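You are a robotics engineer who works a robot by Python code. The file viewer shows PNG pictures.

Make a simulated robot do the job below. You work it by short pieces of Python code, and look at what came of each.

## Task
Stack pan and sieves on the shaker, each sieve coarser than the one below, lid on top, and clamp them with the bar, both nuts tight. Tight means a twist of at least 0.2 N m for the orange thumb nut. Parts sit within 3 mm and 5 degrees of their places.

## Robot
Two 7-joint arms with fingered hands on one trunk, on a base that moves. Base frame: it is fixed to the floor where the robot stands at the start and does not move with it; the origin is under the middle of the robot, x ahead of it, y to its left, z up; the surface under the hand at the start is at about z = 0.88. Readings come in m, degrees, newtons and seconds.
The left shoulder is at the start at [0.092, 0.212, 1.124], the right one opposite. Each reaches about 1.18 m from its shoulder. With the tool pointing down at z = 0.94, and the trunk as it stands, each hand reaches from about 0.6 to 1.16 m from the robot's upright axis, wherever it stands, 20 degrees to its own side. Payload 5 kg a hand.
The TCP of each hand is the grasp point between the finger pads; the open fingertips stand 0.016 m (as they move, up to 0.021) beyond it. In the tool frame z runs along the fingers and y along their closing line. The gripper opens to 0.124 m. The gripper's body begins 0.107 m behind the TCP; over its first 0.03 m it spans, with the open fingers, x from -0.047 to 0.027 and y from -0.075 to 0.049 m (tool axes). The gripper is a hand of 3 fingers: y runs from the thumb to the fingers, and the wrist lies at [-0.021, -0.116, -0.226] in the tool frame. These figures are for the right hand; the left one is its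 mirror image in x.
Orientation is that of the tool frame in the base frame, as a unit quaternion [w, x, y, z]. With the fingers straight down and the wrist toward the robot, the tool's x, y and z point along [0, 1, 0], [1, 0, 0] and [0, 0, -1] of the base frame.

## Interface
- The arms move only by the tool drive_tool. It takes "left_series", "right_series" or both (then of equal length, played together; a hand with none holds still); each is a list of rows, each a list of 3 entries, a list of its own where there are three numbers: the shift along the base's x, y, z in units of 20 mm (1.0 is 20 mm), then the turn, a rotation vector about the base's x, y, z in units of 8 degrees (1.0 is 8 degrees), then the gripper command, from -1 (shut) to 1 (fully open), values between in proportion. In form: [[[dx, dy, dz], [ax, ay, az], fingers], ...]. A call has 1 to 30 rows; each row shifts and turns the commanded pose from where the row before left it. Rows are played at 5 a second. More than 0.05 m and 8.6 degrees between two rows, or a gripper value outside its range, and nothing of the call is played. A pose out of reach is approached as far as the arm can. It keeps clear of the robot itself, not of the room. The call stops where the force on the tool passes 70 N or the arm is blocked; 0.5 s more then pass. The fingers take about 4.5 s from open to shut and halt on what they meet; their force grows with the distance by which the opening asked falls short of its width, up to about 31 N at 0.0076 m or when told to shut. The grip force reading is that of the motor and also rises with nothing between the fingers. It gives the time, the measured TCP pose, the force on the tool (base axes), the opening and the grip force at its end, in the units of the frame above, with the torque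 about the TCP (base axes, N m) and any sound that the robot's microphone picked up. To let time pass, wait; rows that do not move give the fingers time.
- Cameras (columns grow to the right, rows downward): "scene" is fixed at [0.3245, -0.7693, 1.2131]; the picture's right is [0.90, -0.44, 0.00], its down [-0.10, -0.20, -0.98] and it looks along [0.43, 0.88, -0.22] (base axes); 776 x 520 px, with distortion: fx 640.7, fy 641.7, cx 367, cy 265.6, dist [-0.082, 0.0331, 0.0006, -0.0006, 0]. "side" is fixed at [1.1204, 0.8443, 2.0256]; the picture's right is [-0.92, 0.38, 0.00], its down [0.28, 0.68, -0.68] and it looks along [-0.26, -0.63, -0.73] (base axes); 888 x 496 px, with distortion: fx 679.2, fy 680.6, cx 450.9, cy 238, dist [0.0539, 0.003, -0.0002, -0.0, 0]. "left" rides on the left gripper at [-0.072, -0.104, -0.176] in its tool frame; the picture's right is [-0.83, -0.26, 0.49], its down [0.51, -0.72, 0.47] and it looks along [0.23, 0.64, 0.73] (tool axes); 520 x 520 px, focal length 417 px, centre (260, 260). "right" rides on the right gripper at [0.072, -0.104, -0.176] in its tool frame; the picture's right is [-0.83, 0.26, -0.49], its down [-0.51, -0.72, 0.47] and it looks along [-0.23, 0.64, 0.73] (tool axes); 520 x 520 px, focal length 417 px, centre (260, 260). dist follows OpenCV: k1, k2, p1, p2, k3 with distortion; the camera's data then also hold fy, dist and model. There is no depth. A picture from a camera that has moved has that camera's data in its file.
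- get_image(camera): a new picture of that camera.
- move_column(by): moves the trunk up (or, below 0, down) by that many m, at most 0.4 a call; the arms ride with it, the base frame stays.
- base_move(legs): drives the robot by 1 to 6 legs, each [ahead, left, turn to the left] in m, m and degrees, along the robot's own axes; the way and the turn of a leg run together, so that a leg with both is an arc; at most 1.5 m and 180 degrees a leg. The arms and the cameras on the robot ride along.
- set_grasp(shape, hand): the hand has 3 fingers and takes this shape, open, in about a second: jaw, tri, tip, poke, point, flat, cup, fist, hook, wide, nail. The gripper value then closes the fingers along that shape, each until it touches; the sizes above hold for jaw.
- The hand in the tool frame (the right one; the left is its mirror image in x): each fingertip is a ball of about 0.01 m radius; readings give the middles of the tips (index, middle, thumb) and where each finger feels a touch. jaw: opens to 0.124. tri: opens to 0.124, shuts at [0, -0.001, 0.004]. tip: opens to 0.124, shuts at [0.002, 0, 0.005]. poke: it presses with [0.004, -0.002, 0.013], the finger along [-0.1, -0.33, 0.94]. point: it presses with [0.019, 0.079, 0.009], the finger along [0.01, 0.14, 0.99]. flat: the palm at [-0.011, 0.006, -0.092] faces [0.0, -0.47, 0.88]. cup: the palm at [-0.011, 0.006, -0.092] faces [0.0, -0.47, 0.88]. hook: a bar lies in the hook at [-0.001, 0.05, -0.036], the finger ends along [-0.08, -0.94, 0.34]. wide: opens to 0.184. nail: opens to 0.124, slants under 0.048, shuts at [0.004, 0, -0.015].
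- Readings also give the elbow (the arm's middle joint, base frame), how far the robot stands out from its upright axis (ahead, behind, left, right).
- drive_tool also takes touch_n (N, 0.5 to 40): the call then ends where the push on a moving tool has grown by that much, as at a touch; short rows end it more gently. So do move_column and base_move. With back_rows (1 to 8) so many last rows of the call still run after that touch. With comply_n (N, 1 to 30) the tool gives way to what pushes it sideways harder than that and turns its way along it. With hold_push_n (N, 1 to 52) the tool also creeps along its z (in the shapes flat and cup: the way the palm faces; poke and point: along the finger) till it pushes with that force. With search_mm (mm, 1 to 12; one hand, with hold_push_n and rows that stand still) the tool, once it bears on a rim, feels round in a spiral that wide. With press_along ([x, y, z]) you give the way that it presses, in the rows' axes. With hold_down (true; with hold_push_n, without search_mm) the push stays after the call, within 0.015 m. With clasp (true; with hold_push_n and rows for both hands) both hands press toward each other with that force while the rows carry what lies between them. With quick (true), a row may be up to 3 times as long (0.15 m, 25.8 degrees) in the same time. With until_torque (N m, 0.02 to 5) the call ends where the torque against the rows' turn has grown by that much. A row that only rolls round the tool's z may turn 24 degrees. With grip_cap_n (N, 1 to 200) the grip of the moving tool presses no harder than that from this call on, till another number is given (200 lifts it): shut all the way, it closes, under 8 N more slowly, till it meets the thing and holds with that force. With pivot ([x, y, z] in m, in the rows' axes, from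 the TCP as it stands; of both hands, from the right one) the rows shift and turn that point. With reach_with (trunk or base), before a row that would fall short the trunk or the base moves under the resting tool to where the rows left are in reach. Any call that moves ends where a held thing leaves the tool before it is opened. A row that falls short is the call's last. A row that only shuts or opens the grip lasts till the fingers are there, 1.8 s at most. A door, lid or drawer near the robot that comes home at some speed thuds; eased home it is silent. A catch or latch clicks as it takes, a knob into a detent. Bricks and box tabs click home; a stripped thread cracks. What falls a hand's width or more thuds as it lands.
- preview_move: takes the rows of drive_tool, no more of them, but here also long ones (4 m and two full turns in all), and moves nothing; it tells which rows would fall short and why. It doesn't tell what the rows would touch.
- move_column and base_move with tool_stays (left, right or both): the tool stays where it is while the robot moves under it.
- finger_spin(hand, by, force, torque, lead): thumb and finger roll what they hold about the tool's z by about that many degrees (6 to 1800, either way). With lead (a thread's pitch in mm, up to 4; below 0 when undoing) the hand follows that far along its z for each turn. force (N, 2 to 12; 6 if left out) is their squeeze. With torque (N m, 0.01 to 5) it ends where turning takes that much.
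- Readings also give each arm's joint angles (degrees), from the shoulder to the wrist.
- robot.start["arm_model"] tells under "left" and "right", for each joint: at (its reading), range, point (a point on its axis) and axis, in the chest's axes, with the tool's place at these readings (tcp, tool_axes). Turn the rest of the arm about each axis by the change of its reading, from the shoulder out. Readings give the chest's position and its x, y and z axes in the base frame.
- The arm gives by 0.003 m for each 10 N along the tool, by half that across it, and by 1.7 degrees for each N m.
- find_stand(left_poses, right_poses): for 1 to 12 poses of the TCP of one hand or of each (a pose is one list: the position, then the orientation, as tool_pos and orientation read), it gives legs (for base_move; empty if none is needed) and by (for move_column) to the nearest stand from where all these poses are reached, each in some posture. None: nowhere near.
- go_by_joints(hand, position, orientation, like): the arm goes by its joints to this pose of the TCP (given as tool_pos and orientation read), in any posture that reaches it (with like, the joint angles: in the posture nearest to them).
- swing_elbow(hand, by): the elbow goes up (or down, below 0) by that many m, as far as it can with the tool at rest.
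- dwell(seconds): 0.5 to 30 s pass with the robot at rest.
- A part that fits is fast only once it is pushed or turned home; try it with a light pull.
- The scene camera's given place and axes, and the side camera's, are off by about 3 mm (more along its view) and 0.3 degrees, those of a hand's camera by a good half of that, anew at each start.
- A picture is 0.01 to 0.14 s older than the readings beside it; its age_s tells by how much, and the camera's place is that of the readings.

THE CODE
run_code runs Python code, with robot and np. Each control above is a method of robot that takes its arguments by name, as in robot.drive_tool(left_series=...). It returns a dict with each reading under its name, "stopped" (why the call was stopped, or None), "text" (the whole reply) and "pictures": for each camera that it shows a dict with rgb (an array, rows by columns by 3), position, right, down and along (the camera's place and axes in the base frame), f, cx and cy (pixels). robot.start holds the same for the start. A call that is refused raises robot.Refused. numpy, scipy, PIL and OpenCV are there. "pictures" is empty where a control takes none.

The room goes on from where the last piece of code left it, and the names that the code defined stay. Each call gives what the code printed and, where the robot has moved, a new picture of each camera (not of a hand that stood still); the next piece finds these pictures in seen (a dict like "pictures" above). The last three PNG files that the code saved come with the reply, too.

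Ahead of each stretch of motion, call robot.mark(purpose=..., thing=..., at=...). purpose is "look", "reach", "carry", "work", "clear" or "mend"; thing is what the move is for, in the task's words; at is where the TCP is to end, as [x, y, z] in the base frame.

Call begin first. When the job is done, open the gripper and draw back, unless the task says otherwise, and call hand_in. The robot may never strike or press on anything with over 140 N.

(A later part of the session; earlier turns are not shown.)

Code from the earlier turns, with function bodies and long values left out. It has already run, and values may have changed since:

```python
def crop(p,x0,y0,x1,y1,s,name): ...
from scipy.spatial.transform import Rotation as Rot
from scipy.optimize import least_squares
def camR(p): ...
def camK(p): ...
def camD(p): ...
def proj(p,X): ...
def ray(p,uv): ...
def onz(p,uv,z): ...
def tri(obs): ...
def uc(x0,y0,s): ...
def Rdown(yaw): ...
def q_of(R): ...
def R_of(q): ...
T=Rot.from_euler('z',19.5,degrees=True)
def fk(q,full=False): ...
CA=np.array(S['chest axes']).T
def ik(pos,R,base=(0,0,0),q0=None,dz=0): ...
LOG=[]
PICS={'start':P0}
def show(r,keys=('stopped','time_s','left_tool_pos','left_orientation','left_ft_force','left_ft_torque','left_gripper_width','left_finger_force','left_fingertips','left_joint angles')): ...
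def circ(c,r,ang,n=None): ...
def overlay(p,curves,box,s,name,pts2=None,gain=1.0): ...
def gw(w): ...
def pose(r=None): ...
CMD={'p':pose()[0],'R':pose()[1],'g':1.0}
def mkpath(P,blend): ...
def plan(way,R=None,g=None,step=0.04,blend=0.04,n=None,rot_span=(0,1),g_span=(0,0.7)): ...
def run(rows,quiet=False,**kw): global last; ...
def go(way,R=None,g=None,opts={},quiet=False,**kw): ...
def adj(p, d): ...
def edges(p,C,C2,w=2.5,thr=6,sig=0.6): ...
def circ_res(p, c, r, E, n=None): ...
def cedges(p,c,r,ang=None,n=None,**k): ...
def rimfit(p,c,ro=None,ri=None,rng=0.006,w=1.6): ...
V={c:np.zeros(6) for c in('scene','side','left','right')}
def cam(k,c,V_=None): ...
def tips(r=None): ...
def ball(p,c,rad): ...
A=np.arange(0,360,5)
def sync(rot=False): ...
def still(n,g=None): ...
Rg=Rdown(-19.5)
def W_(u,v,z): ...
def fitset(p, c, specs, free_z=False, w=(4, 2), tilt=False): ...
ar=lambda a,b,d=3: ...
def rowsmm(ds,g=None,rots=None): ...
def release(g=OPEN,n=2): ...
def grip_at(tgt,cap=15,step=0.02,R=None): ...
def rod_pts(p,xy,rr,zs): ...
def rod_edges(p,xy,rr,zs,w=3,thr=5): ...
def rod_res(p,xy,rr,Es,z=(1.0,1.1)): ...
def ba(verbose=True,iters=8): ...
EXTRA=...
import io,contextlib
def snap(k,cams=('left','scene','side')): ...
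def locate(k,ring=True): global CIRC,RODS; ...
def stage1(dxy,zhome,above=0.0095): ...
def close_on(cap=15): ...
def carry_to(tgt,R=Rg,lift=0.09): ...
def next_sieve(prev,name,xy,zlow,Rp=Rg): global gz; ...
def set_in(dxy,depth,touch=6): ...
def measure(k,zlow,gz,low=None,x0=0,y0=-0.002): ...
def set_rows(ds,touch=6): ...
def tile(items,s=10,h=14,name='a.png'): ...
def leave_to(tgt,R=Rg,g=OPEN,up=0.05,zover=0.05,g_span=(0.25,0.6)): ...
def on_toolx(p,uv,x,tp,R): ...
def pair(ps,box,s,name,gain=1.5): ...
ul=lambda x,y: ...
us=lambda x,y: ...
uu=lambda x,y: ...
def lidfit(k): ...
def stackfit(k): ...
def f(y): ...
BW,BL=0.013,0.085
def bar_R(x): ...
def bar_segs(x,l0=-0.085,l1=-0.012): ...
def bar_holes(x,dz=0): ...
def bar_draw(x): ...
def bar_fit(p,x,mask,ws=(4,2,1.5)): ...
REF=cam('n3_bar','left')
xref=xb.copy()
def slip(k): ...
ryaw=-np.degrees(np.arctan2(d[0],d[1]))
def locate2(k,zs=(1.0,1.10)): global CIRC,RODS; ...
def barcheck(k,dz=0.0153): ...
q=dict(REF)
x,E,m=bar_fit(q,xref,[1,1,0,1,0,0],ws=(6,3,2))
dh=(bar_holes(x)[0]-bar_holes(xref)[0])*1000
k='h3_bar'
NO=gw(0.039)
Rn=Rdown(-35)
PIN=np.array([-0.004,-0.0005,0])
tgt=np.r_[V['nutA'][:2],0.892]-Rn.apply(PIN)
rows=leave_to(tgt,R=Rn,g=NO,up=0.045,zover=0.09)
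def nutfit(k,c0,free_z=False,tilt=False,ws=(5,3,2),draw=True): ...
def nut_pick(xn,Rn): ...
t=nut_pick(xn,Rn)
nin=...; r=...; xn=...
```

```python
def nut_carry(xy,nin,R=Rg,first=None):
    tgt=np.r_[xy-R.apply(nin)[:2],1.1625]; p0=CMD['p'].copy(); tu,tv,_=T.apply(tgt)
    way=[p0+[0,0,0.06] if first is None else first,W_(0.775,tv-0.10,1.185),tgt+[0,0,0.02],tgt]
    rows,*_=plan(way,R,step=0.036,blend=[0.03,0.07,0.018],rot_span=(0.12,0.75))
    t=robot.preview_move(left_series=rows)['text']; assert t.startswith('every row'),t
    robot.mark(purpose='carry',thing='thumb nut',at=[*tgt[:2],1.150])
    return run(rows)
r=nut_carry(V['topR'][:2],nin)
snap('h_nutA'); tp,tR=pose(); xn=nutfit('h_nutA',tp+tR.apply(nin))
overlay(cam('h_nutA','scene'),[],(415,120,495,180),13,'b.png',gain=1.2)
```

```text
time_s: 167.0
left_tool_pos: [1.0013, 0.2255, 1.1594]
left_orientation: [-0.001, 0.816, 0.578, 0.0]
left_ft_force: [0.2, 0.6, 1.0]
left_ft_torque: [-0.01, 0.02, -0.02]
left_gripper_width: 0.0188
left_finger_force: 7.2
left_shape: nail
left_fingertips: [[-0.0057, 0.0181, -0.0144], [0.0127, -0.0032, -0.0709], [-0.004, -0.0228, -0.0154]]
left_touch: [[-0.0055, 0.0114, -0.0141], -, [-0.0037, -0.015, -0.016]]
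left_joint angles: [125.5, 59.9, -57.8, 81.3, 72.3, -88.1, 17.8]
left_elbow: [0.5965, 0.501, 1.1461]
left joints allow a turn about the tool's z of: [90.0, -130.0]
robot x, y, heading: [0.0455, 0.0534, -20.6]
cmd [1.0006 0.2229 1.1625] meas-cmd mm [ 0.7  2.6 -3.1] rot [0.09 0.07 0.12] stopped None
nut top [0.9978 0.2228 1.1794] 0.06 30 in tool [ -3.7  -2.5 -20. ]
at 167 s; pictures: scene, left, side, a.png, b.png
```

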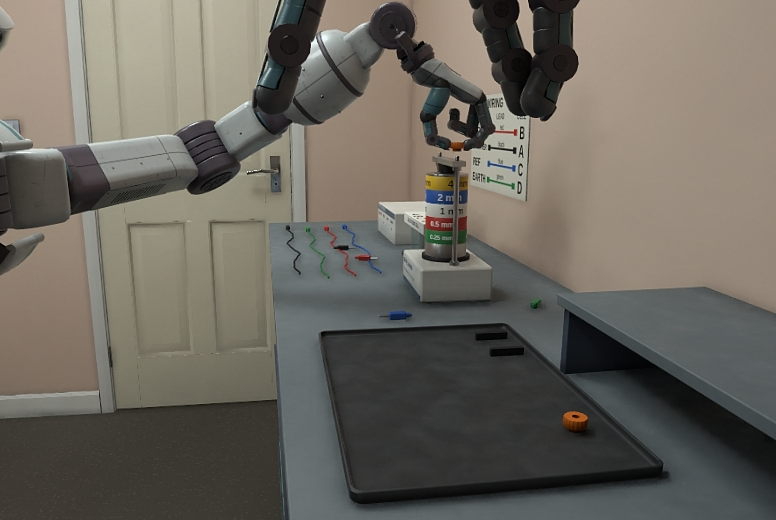

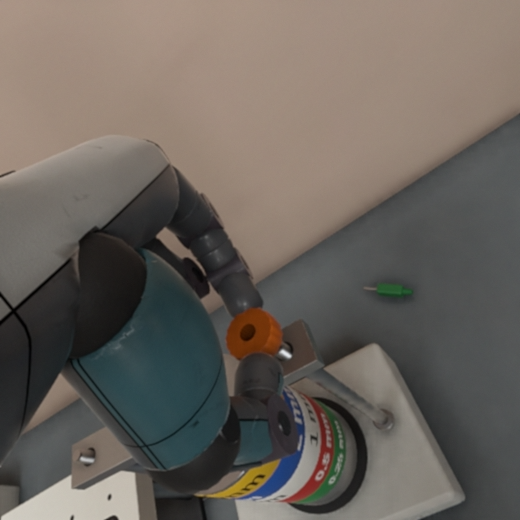

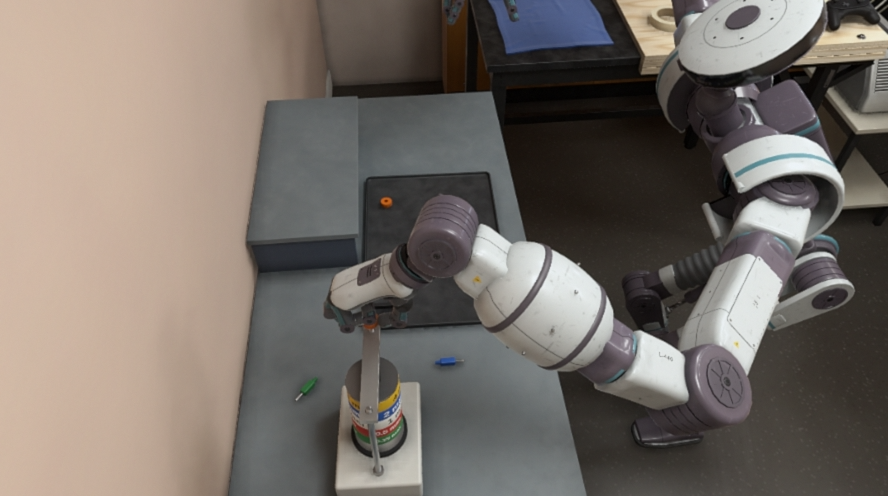

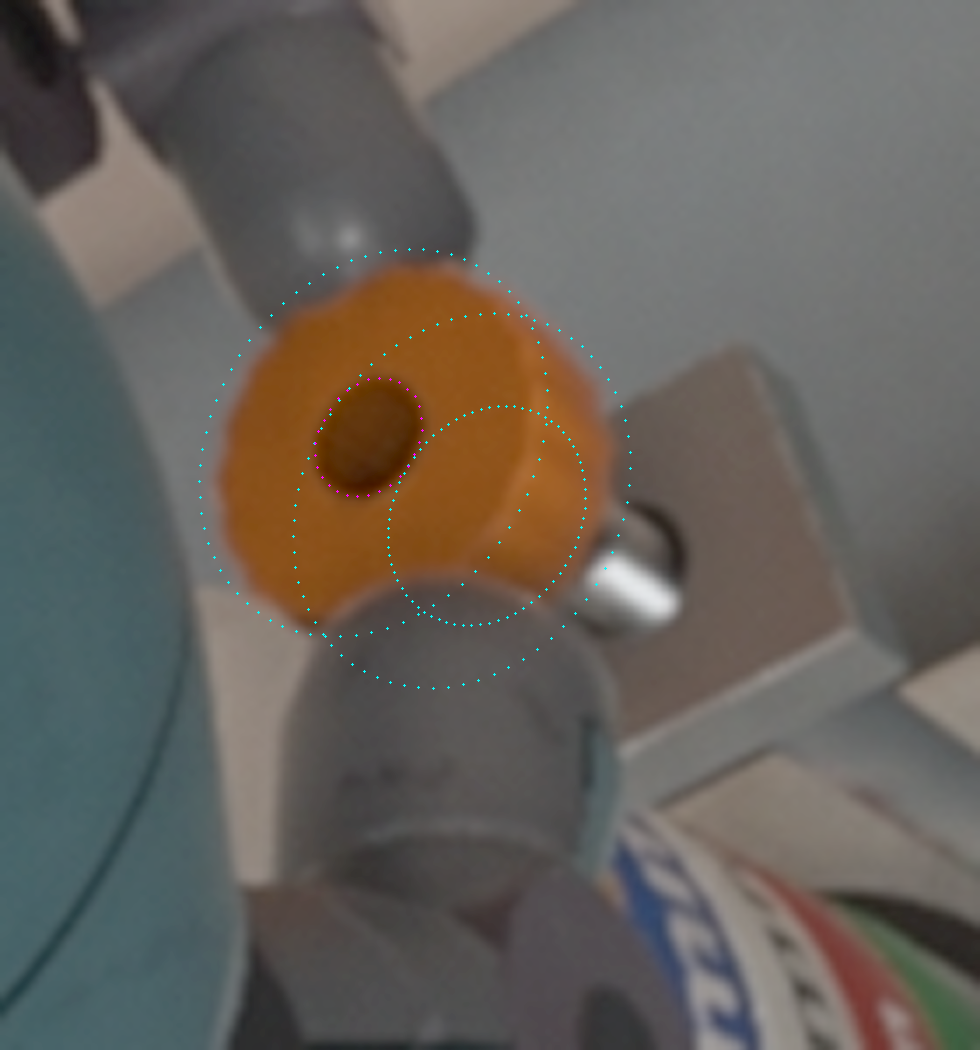

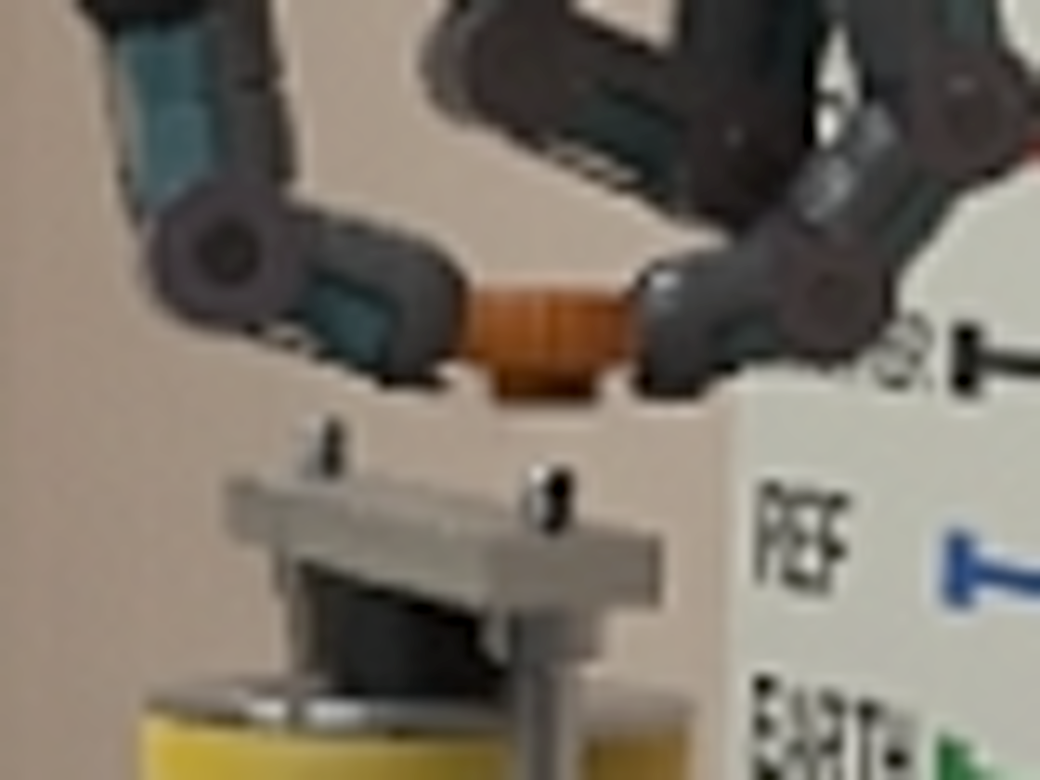

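```python
locate2('r_bar')
p=cam('r_bar','left'); xbar,E,m=bar_fit(p,[*V['seat'],1.146,np.radians(ryaw),0,0],[1,1,0,1,0,0],ws=(5,3,2)); print(xbar[:3],np.degrees(xbar[3]),m)
V['bar']=xbar[:4].copy()
def seg3(a,b,n=16):
    x=np.r_[V['bar'],0,0]; t=np.linspace(0,1,n)[:,None]; return bar_R(x).apply(np.array(a)*(1-t)+np.array(b)*t)+x[:3]
BARS={}
def add_bar(k,segs,ws=(5,2.5,1.8)):
    global EXTRA
    V.setdefault(('n',k,'left'),np.zeros(6))
    for w_ in ws:
        EXTRA=[e for e in EXTRA if not any(e is o for o in BARS.get(k,[]))]; BARS[k]=[]; p=cam(k,'left'); Es=[]
        for a,b in segs:
            C=seg3(a,b); E=np.array([e[1] for e in edges(p,C,C+(C[1]-C[0])*.1,w=w_,thr=4)]).reshape(-1,2); Es.append(E)
            def f(a=a,b=b,E=E):
                u,v=proj(cam(k,'left'),seg3(a,b,2)); t=(v-u)/np.linalg.norm(v-u); return (E-u)@[t[1],-t[0]]
            if len(E)>3: BARS[k].append((['left',('n',k,'left'),'bar'],f,0.7,0.6))
        EXTRA=EXTRA+BARS[k]
        with contextlib.redirect_stdout(io.StringIO()): ba(iters=4)
    n=V[('n',k,'left')]; print(k,'pose noise',(n[:3]*1000).round(1),np.degrees(n[3:]).round(2),'res',[np.median(e[1]()).round(2) for e in BARS[k]]); return np.concatenate(Es)
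ENDR=([-.011,-BL,0],[.011,-BL,0]); ENDL=([-.011,BL,0],[.011,BL,0])
add_bar('r_bar',[([BW,-.083,0],[BW,-.015,0]),([-BW,-.083,0],[-BW,-.015,0]),ENDR],ws=(2,))
SEGR=[ENDR,([BW,-.084,0],[BW,-.075,0]),([-BW,-.084,0],[-BW,-.068,0]),ENDL,([BW,.083,0],[BW,.062,0]),([-BW,.083,0],[-BW,.05,0])]
E=add_bar('h_nutA',SEGR)
print(V['bar'][:3],np.degrees(V['bar'][3]),V['topR'],V['rodL'])
def studs(): return [circ([*V[n][:2],z],rr_,ar(0,360,15)) for n in('rodR','rodL') for z,rr_ in((V['topR'][2],.003),(V['bar'][2],.004))]
overlay(cam('h_nutA','left'),bar_draw(np.r_[V['bar'],0,0])+studs(),(55,290,345,500),6,'a.png',E,gain=1.4)
overlay(cam('r_bar','left'),bar_draw(np.r_[V['bar'],0,0])+studs(),(340,215,445,300),9,'b.png',gain=1.4)
overlay(cam('h_nutA','left'),studs(),(65,430,115,485),16,'c.png',gain=1.4)
```

```text
r_bar pose noise [ 0.5  0.2 -0.2] [ 0.03 -0.08  0.02]
[1.0203 0.2853 1.146 ] -19.35528205918946 0.19
r_bar pose noise [ 0.5  0.2 -0.2] [ 0.03 -0.08  0.02] res [np.float64(-0.04), np.float64(-0.01), np.float64(0.02)]
h_nutA pose noise [ 0.2 -0.1 -0.3] [-0.02 -0.02 -0.01] res [np.float64(0.09), np.float64(1.43), np.float64(-0.77), np.float64(-0.1), np.float64(0.15), np.float64(-0.17)]
[1.0202 0.2854 1.146 ] -19.25767364237774 [0.9972 0.2199 1.1552] [1.0435 0.3519 1.1537]
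at 167 s; pictures: a.png, b.png, c.png
```

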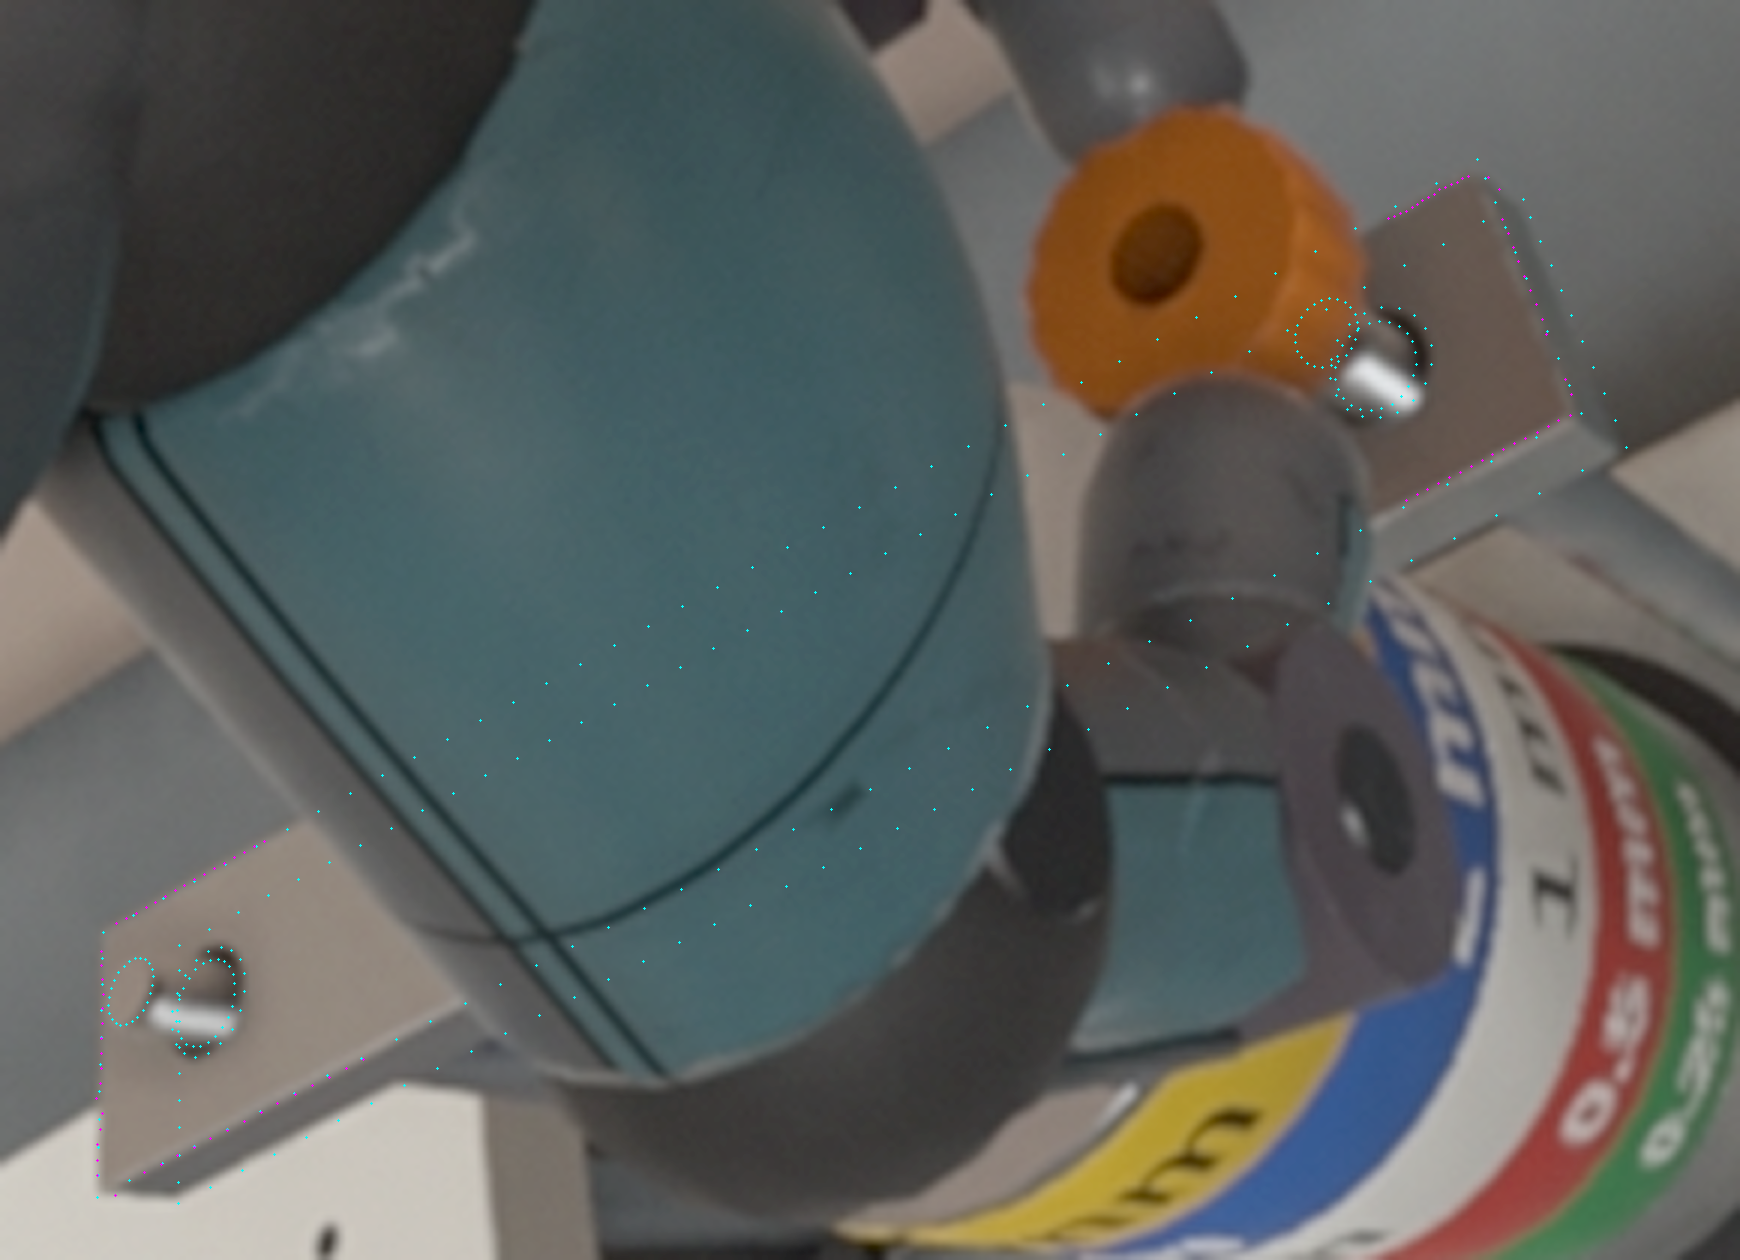

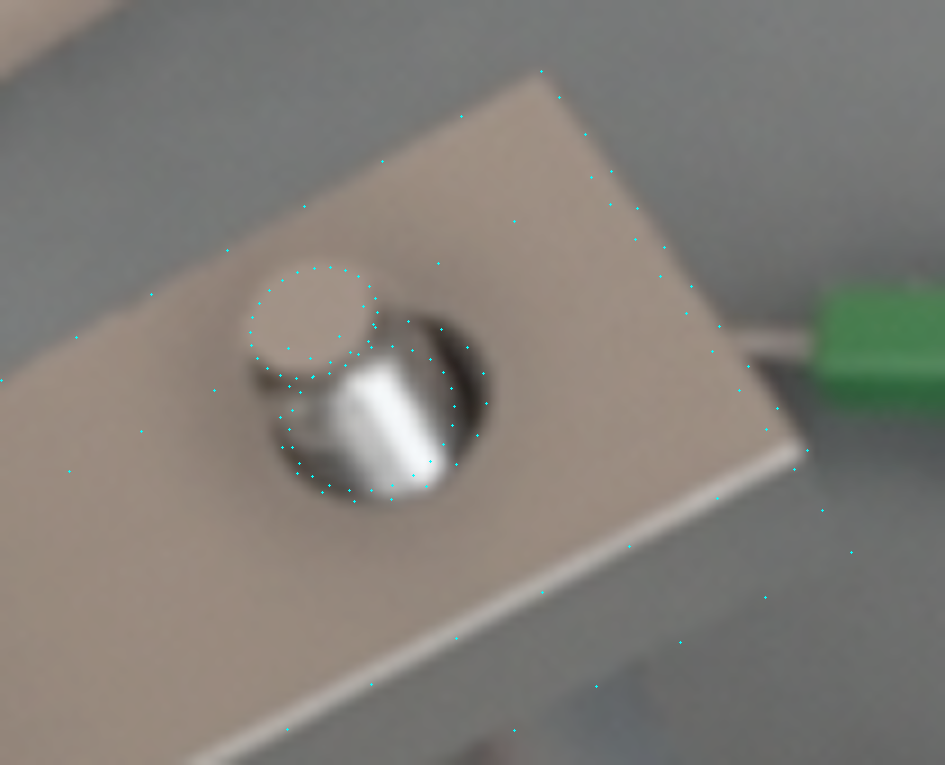

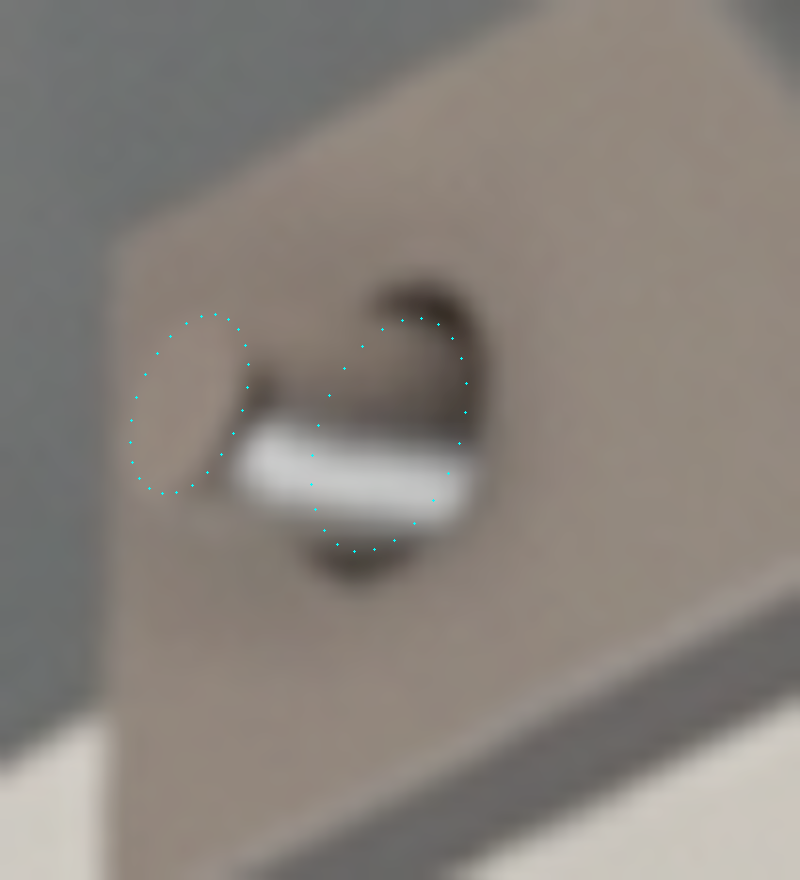

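```python
def orange(p):
    im=p['rgb'].astype(float); o=np.clip((im[...,0]-im[...,2])/(im.sum(2)/3+12),0,1.1)*150
    q=dict(p); q['rgb']=np.repeat(o[...,None],3,2); return q
def nut_arcs(p,c):
    d=np.array(c[:2])-p['position'][:2]; a=np.degrees(np.arctan2(d[1],d[0]))
    return np.r_[ar(a-88,a-62,3),ar(a+5,a+85,3)],ar(a-165,a-95,3)
p=cam('at_nutA','left'); x0,E,m=fitset(p,V['nutA'],[(0,.0041,ar(0,360,12))],w=(5,3,2)); at,ab=nut_arcs(p,x0)
Et_,Eb_=cedges(p,x0[:3],.013,at,w=3),cedges(p,x0[:3]-[0,0,.011],.0128,ab,w=3)
s=least_squares(lambda y:np.r_[circ_res(p,x0[:3],y[0],Et_),circ_res(p,x0[:3]-[0,0,y[1]],y[0],Eb_)],[.013,.011],x_scale=.001); NR,NH=s.x; print(NR,NH,np.std(s.fun))
def nutpose(k,stud,dz=0.0199,box=(195,270,335,420)):
    p=cam(k,'left'); tp,tR=pose(); n=V.get(('n',k,'left'),np.zeros(6))
    c=tp+tR.apply([nin[0],nin[1],-dz])
    x0,E,m=fitset(p,c,[(0,.0041,ar(0,360,12))],w=(6,3,2)); at,ab=nut_arcs(p,x0)
    x,E,m=fitset(p,x0[:3],[(0,.0041,ar(0,360,12)),(0,NR,at),(-NH,NR,ab)],w=(2.5,2),tilt=True)
    Q=Rot.from_rotvec([x[3],x[4],0]); b=x[:3]+Q.apply([0,0,-.016]); st=np.r_[V[stud][:2],V['topR'][2]]
    print('tilt (u,v) deg',T.apply(np.degrees([x[3],x[4],0]))[:2].round(1),m,'| stud-top',((st-x[:3])*1000).round(1),'| stud-bottom',((st-b)*1000).round(1))
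    cur=[circ(x[:3],NR,A,x[3:]),circ(x[:3]+Q.apply([0,0,-NH]),NR,A,x[3:]),circ(b,.0075,A,x[3:])]+studs()
    overlay(p,cur,box,7,'a.png',E,gain=1.4)
    u=proj(cam(k,'scene'),st)[0].astype(int); overlay(cam(k,'scene'),[],(u[0]-32,u[1]-25,u[0]+32,u[1]+20),15,'b.png',gain=1.2)
    return x,b,st
x,b,st=nutpose('h_nutA','rodR')
```

```text
0.012640604773200222 0.010522634307413233 0.2744086400917891
tilt (u,v) deg [-1.5  4.4] 0.34 | stud-top [ -0.4  -2.6 -24.1] | stud-bottom [ 0.9 -2.6 -8.2]
at 167 s; pictures: a.png, b.png
```

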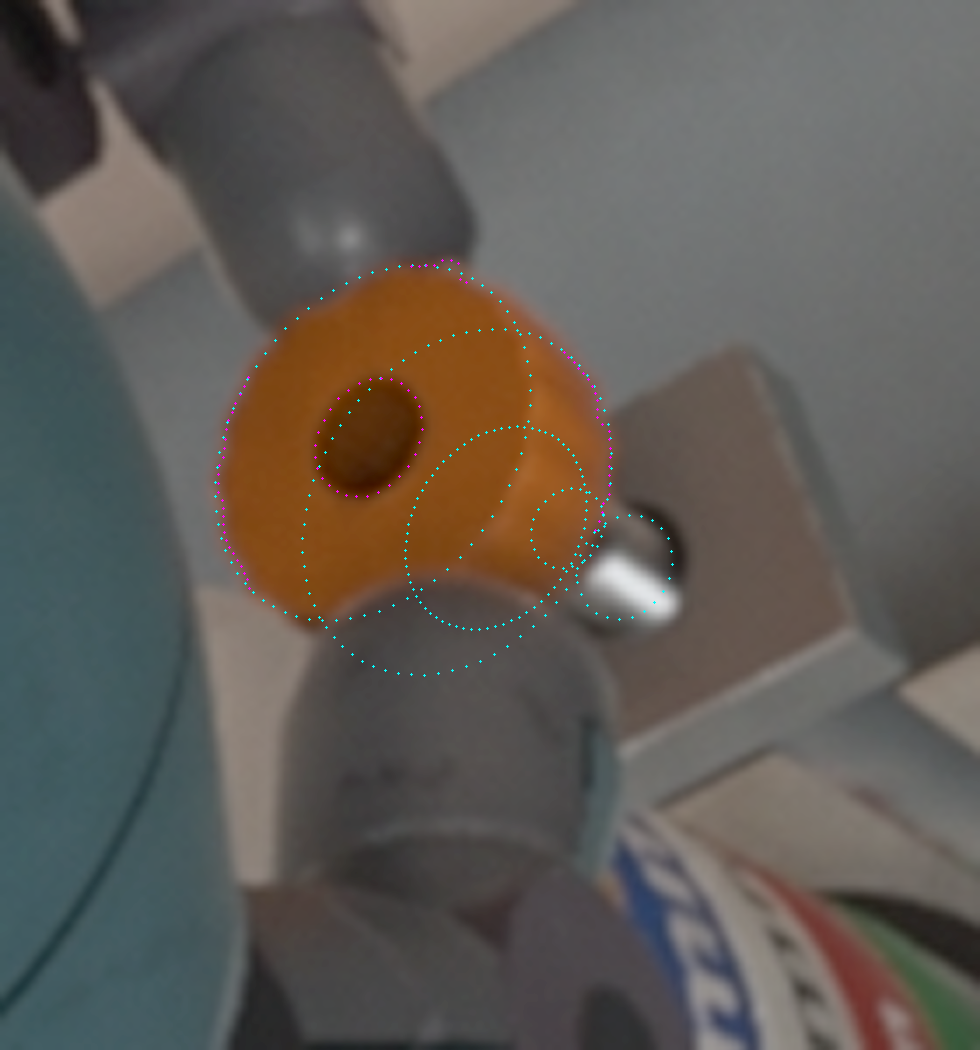

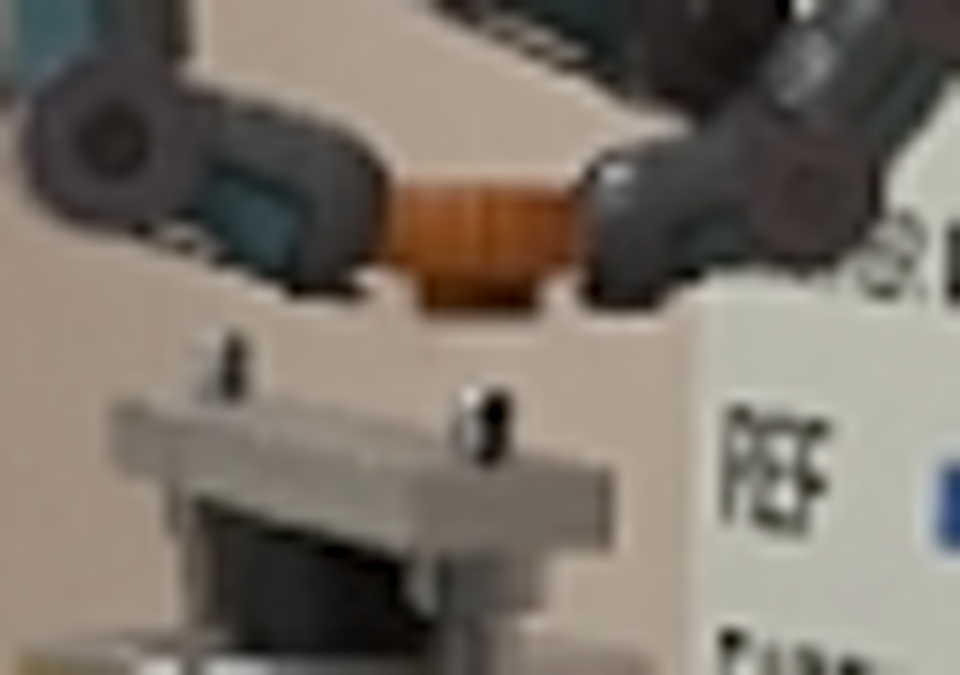

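```python
def sil_fit(p,c,tilt=True):
    d=np.array(c[:2])-p['position'][:2]; a=np.degrees(np.arctan2(d[1],d[0]))
    sp=[(0,.0041,ar(0,360,15)),(0,NR,ar(a-60,a+60,4)),(-NH,NR,ar(a+115,a+140,4)),(-NH,NR,ar(a+220,a+245,4)),(0,NR,ar(a+130,a+230,4))]
    return fitset(p,c,sp,w=(2,1.5,1.2),tilt=tilt)
for k in('start','at_nutA','g_nutA'):
    x_,E,m=sil_fit(cam(k,'scene'),V['nutA']-([0.001,0,0] if k=='g_nutA' else 0)); print(k,x_[:3],Rn.inv().apply(np.degrees([*x_[3:],0])).round(1),m)
for k in('at_nutA','tmp','g_nutA'):
    p=cam(k,'left'); x0,E,m=fitset(p,V['nutA'],[(0,.0041,ar(0,360,12))],w=(6,3,2)); at,ab=nut_arcs(p,x0); at=at[9:]
    x_,E,m=fitset(orange(p),x0[:3],[(0,NR,at),(-NH,NR,ab)],w=(2.5,2))
    Et_,Eb_=cedges(orange(p),x0[:3],NR,at,w=3),cedges(orange(p),x0[:3]-[0,0,NH],NR,ab,w=3)
    s=least_squares(lambda y:np.r_[circ_res(p,x0[:3],y[2],Et_,y[:2]),circ_res(p,x0[:3]+Rot.from_rotvec([*y[:2],0]).apply([0,0,-NH]),y[2],Eb_,y[:2])],[0,0,NR],x_scale=[.02,.02,.001])
    print(k,'left',Rn.inv().apply(np.degrees([*s.x[:2],0])).round(1),s.x[2],np.std(s.fun))
pair([PICS['at_nutA']['scene'],PICS['g_nutA']['scene']],(388,435,438,475),16,'a.png',gain=1.6)
```

```text
start [ 0.6195 -0.2789  0.9023] [-0.3 -1.   0. ] 0.08
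at_nutA [ 0.619  -0.2791  0.9023] [-2.1  0.7  0. ] 0.16
g_nutA [ 0.6187 -0.2782  0.9023] [ 2.  -0.6  0. ] 0.08
at_nutA left [2.6 0.8 0. ] 0.013136876556714612 0.31241648470187766
tmp left [ 3.1 -1.2  0. ] 0.013010503730308402 0.6870335045262728
g_nutA left [ 6.6 -0.2  0. ] 0.013276109578725473 0.4112668706022163
at 167 s; pictures: a.png
```

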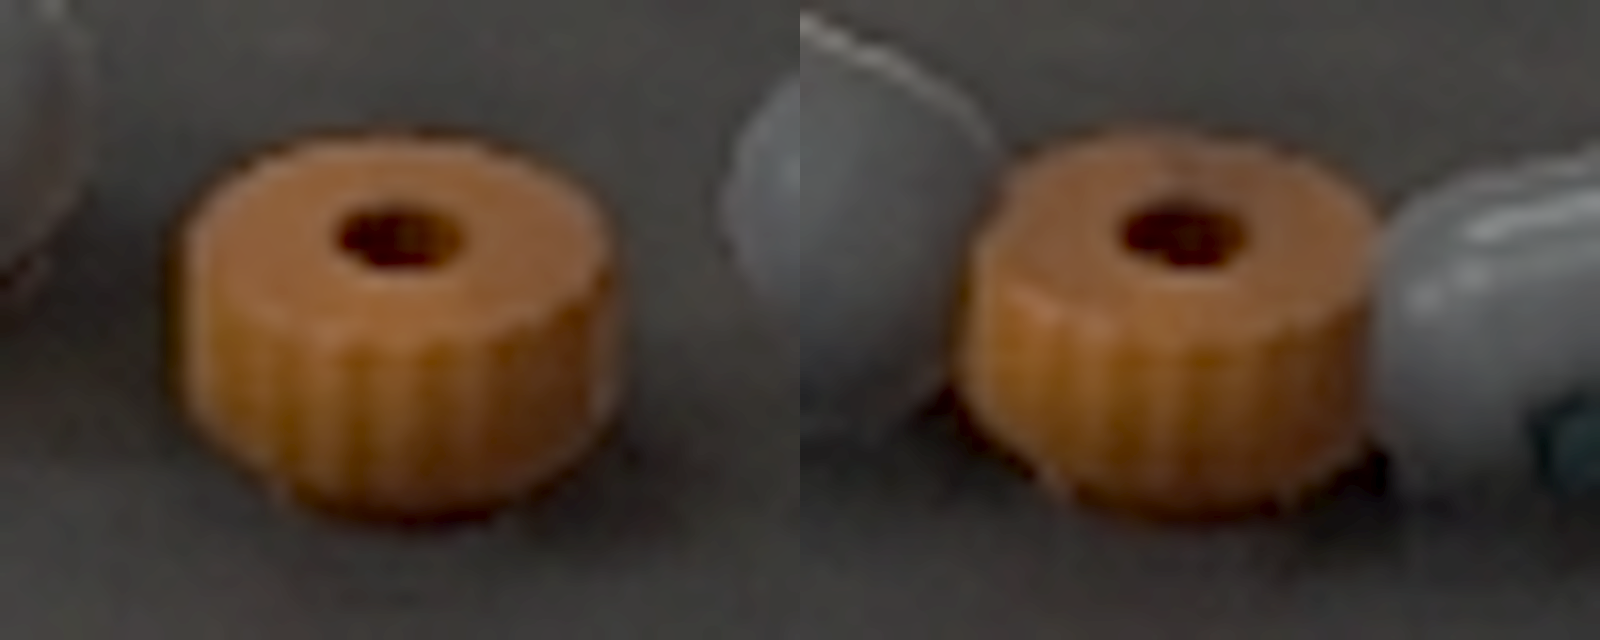

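```python
vax=Rg.apply([1,0,0])
r=run(rowsmm([[0.4,-1.4,-2],[0.3,-1.2,-3]],rots=[-1.6*vax,-1.6*vax]),quiet=True); print(r['left_ft_force'])
SEGR=[ENDR,([.0125,-.084,0],[.0125,-.075,0]),([-.0125,-.084,0],[-.0125,-.070,0]),ENDL,([BW,.083,0],[BW,.062,0]),([-BW,.083,0],[-BW,.05,0])]
snap('h2_nutA'); add_bar('h2_nutA',SEGR); x,b,st=nutpose('h2_nutA','rodR')
```

```text
cmd [1.0013 0.2203 1.1575] meas-cmd mm [-2.4  1.3 -2. ] rot [ 0.    0.16 -0.13] stopped None
[0.5, -1.0, -0.5]
h2_nutA pose noise [ 0.1 -0.3 -0.6] [ 0.03  0.06 -0.02] res [np.float64(0.38), np.float64(0.12), np.float64(-0.08), np.float64(-0.16), np.float64(0.25), np.float64(-0.16)]
tilt (u,v) deg [-1.9  1.4] 0.34 | stud-top [  2.8   1.3 -20. ] | stud-bottom [ 3.3  1.7 -4. ]
at 168 s; pictures: scene, left, side, a.png, b.png
```

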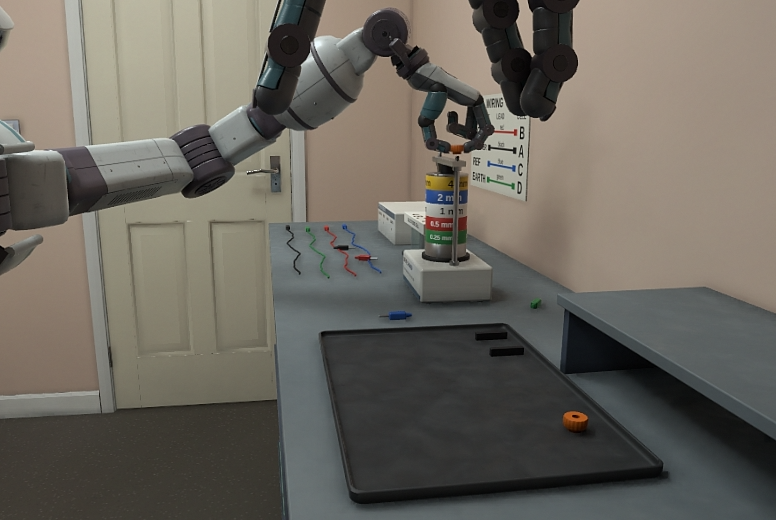

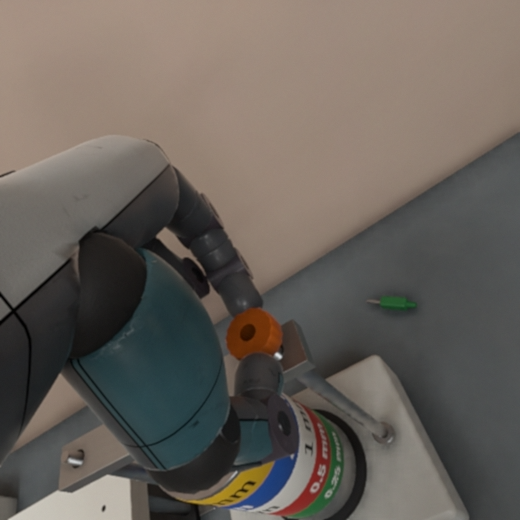

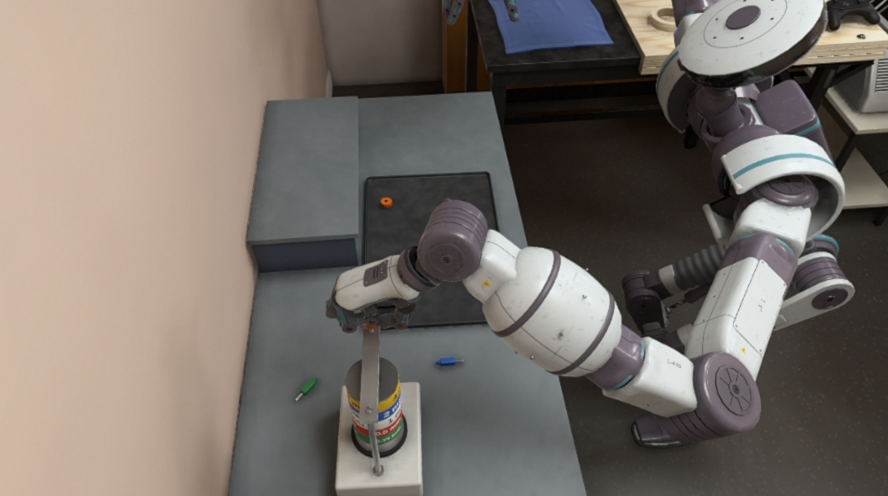

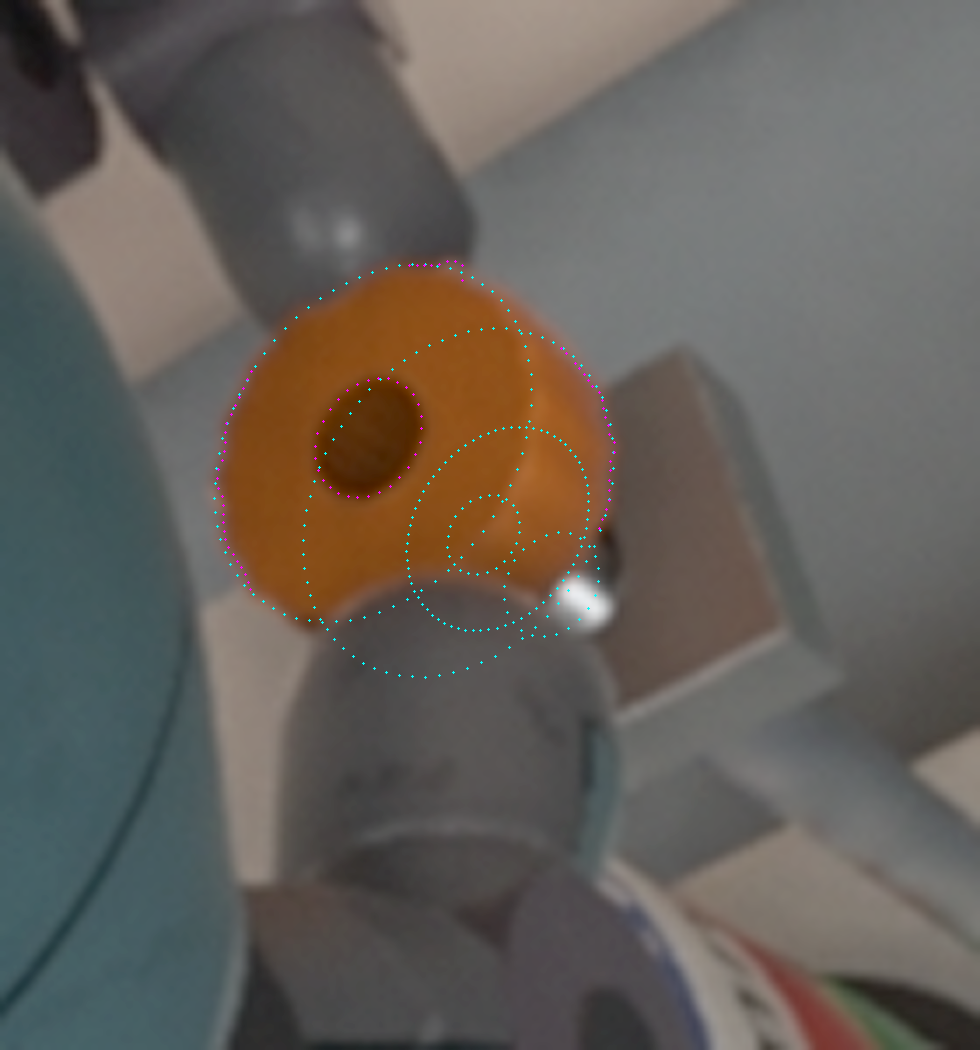

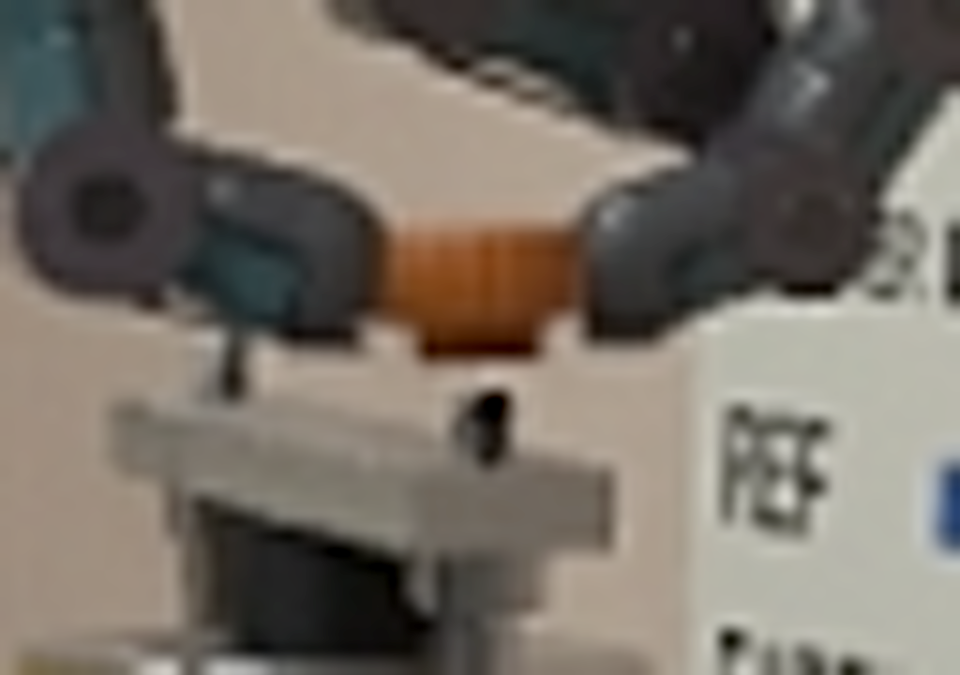

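```python
for r_ in LOG[-22:]:
    q=np.array(r_['left_joint angles']); ca=np.array(r_['chest axes']).T
    print(r_['time_s'],'chest',((np.array(r_['chest position'])-[.1145,.0275,1.134])*1000).round(1),Rot.from_matrix(ca@(Rot.from_euler('z',-20.6,degrees=True).as_matrix()@CA).T).as_rotvec(degrees=True).round(2),'right',((np.array(r_['right_tool_pos'])-[.5075,-.4525,1.232])*1000).round(1),r_['right_joint angles'][:4])
```

```text
117.0 chest [-0.8 -1.1  0.2] [ 0.   -0.   -0.06] right [ 0.6 -0.1  0.9] [29.0, 123.7, 32.9, 117.7]
118.2 chest [-0.6 -1.1  0.2] [ 0.    0.01 -0.06] right [ 0.8 -0.1  0.8] [29.0, 123.7, 32.9, 117.7]
122.9 chest [-0.8 -1.1  0.9] [-0.01 -0.03 -0.06] right [ 0.7 -0.1  0.8] [29.0, 123.7, 32.9, 117.8]
125.2 chest [-0.9 -1.1  0.9] [-0.01 -0.03 -0.06] right [ 0.6 -0.1  0.8] [29.0, 123.7, 32.9, 117.8]
126.6 chest [-1.  -1.   0.9] [-0.01 -0.03 -0.06] right [0.5 0.  0.9] [29.0, 123.7, 32.9, 117.8]
127.8 chest [-0.9 -1.   0.9] [-0.01 -0.03 -0.06] right [ 0.6 -0.1  0.9] [29.0, 123.7, 32.9, 117.7]
129.4 chest [-0.6 -1.1  0.8] [-0.   -0.02 -0.06] right [ 0.9 -0.2  0.7] [29.0, 123.7, 32.9, 117.7]
132.6 chest [-0.7 -1.1  0.8] [-0.01 -0.02 -0.06] right [ 0.8 -0.1  0.8] [29.0, 123.7, 32.9, 117.8]
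134.4 chest [-0.7 -1.1  0.2] [ 0.    0.   -0.06] right [ 0.7 -0.1  0.8] [29.0, 123.7, 32.9, 117.7]
137.0 chest [-0.7 -1.1  0.2] [-0.    0.   -0.06] right [ 0.7 -0.1  0.8] [29.0, 123.7, 32.9, 117.7]
140.0 chest [-0.8 -1.1  0.2] [-0.   -0.   -0.06] right [ 0.6 -0.1  0.8] [29.0, 123.7, 32.9, 117.7]
141.1 chest [-0.4 -1.1  0.2] [ 0.01  0.02 -0.06] right [ 1.  -0.2  0.7] [29.0, 123.7, 32.9, 117.7]
147.0 chest [0.7 0.2 0.5] [ 0.    0.03 -0.06] right [0.8 0.  0.5] [29.0, 123.7, 32.9, 117.7]
147.9 chest [0.8 0.2 0.5] [ 0.01  0.03 -0.06] right [ 0.9 -0.1  0.8] [29.0, 123.7, 33.0, 117.7]
149.7 chest [0.7 0.2 0.5] [ 0.01  0.03 -0.06] right [ 0.9 -0.1  0.7] [29.0, 123.7, 33.0, 117.7]
151.7 chest [0.6 0.2 0.5] [ 0.01  0.02 -0.07] right [ 0.7 -0.2  0.8] [29.0, 123.7, 33.0, 117.7]
153.3 chest [0.6 0.2 0.5] [ 0.01  0.02 -0.06] right [ 0.8 -0.1  0.8] [29.0, 123.7, 33.0, 117.7]
158.5 chest [0.5 0.1 0.7] [ 0.    0.01 -0.06] right [ 0.7 -0.2  0.9] [29.0, 123.7, 32.9, 117.7]
159.8 chest [0.6 0.1 0.7] [ 0.01  0.01 -0.06] right [ 0.8 -0.1  0.8] [29.0, 123.7, 32.9, 117.7]
161.7 chest [0.6 0.2 0.7] [ 0.01  0.01 -0.06] right [ 0.8 -0.1  0.8] [29.0, 123.7, 32.9, 117.7]
167.0 chest [0.5 0.2 0.7] [ 0.01  0.01 -0.06] right [ 0.7 -0.1  0.9] [29.0, 123.7, 32.9, 117.7]
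167.7 chest [0.4 0.6 0.7] [-0.02  0.01 -0.06] right [0.6 0.3 0.9] [29.0, 123.7, 32.9, 117.7]
at 168 s; pictures: none, as the robot has not moved
```

```python
r=run(rowsmm([[1.2,0.6,-0.6],[1.2,0.6,-0.6]]),quiet=True); print(r['left_ft_force'])
snap('h3_nutA'); add_bar('h3_nutA',SEGR); x,b,st=nutpose('h3_nutA','rodR')
```

```text
cmd [1.0037 0.2215 1.1563] meas-cmd mm [-0.3  0.7 -1.4] rot [-0.16  0.18  0.02] stopped None
[0.2, -0.1, 0.8]
h3_nutA pose noise [ 0.5 -0.2 -0. ] [-0.04 -0.08 -0.03] res [np.float64(0.32), np.float64(0.02), np.float64(-0.07), np.float64(-0.05), np.float64(0.19), np.float64(-0.26)]
tilt (u,v) deg [-1.6  1. ] 0.29 | stud-top [ -0.8   0.5 -19.4] | stud-bottom [-0.4  0.8 -3.4]
at 169 s; pictures: scene, left, side, a.png, b.png
```

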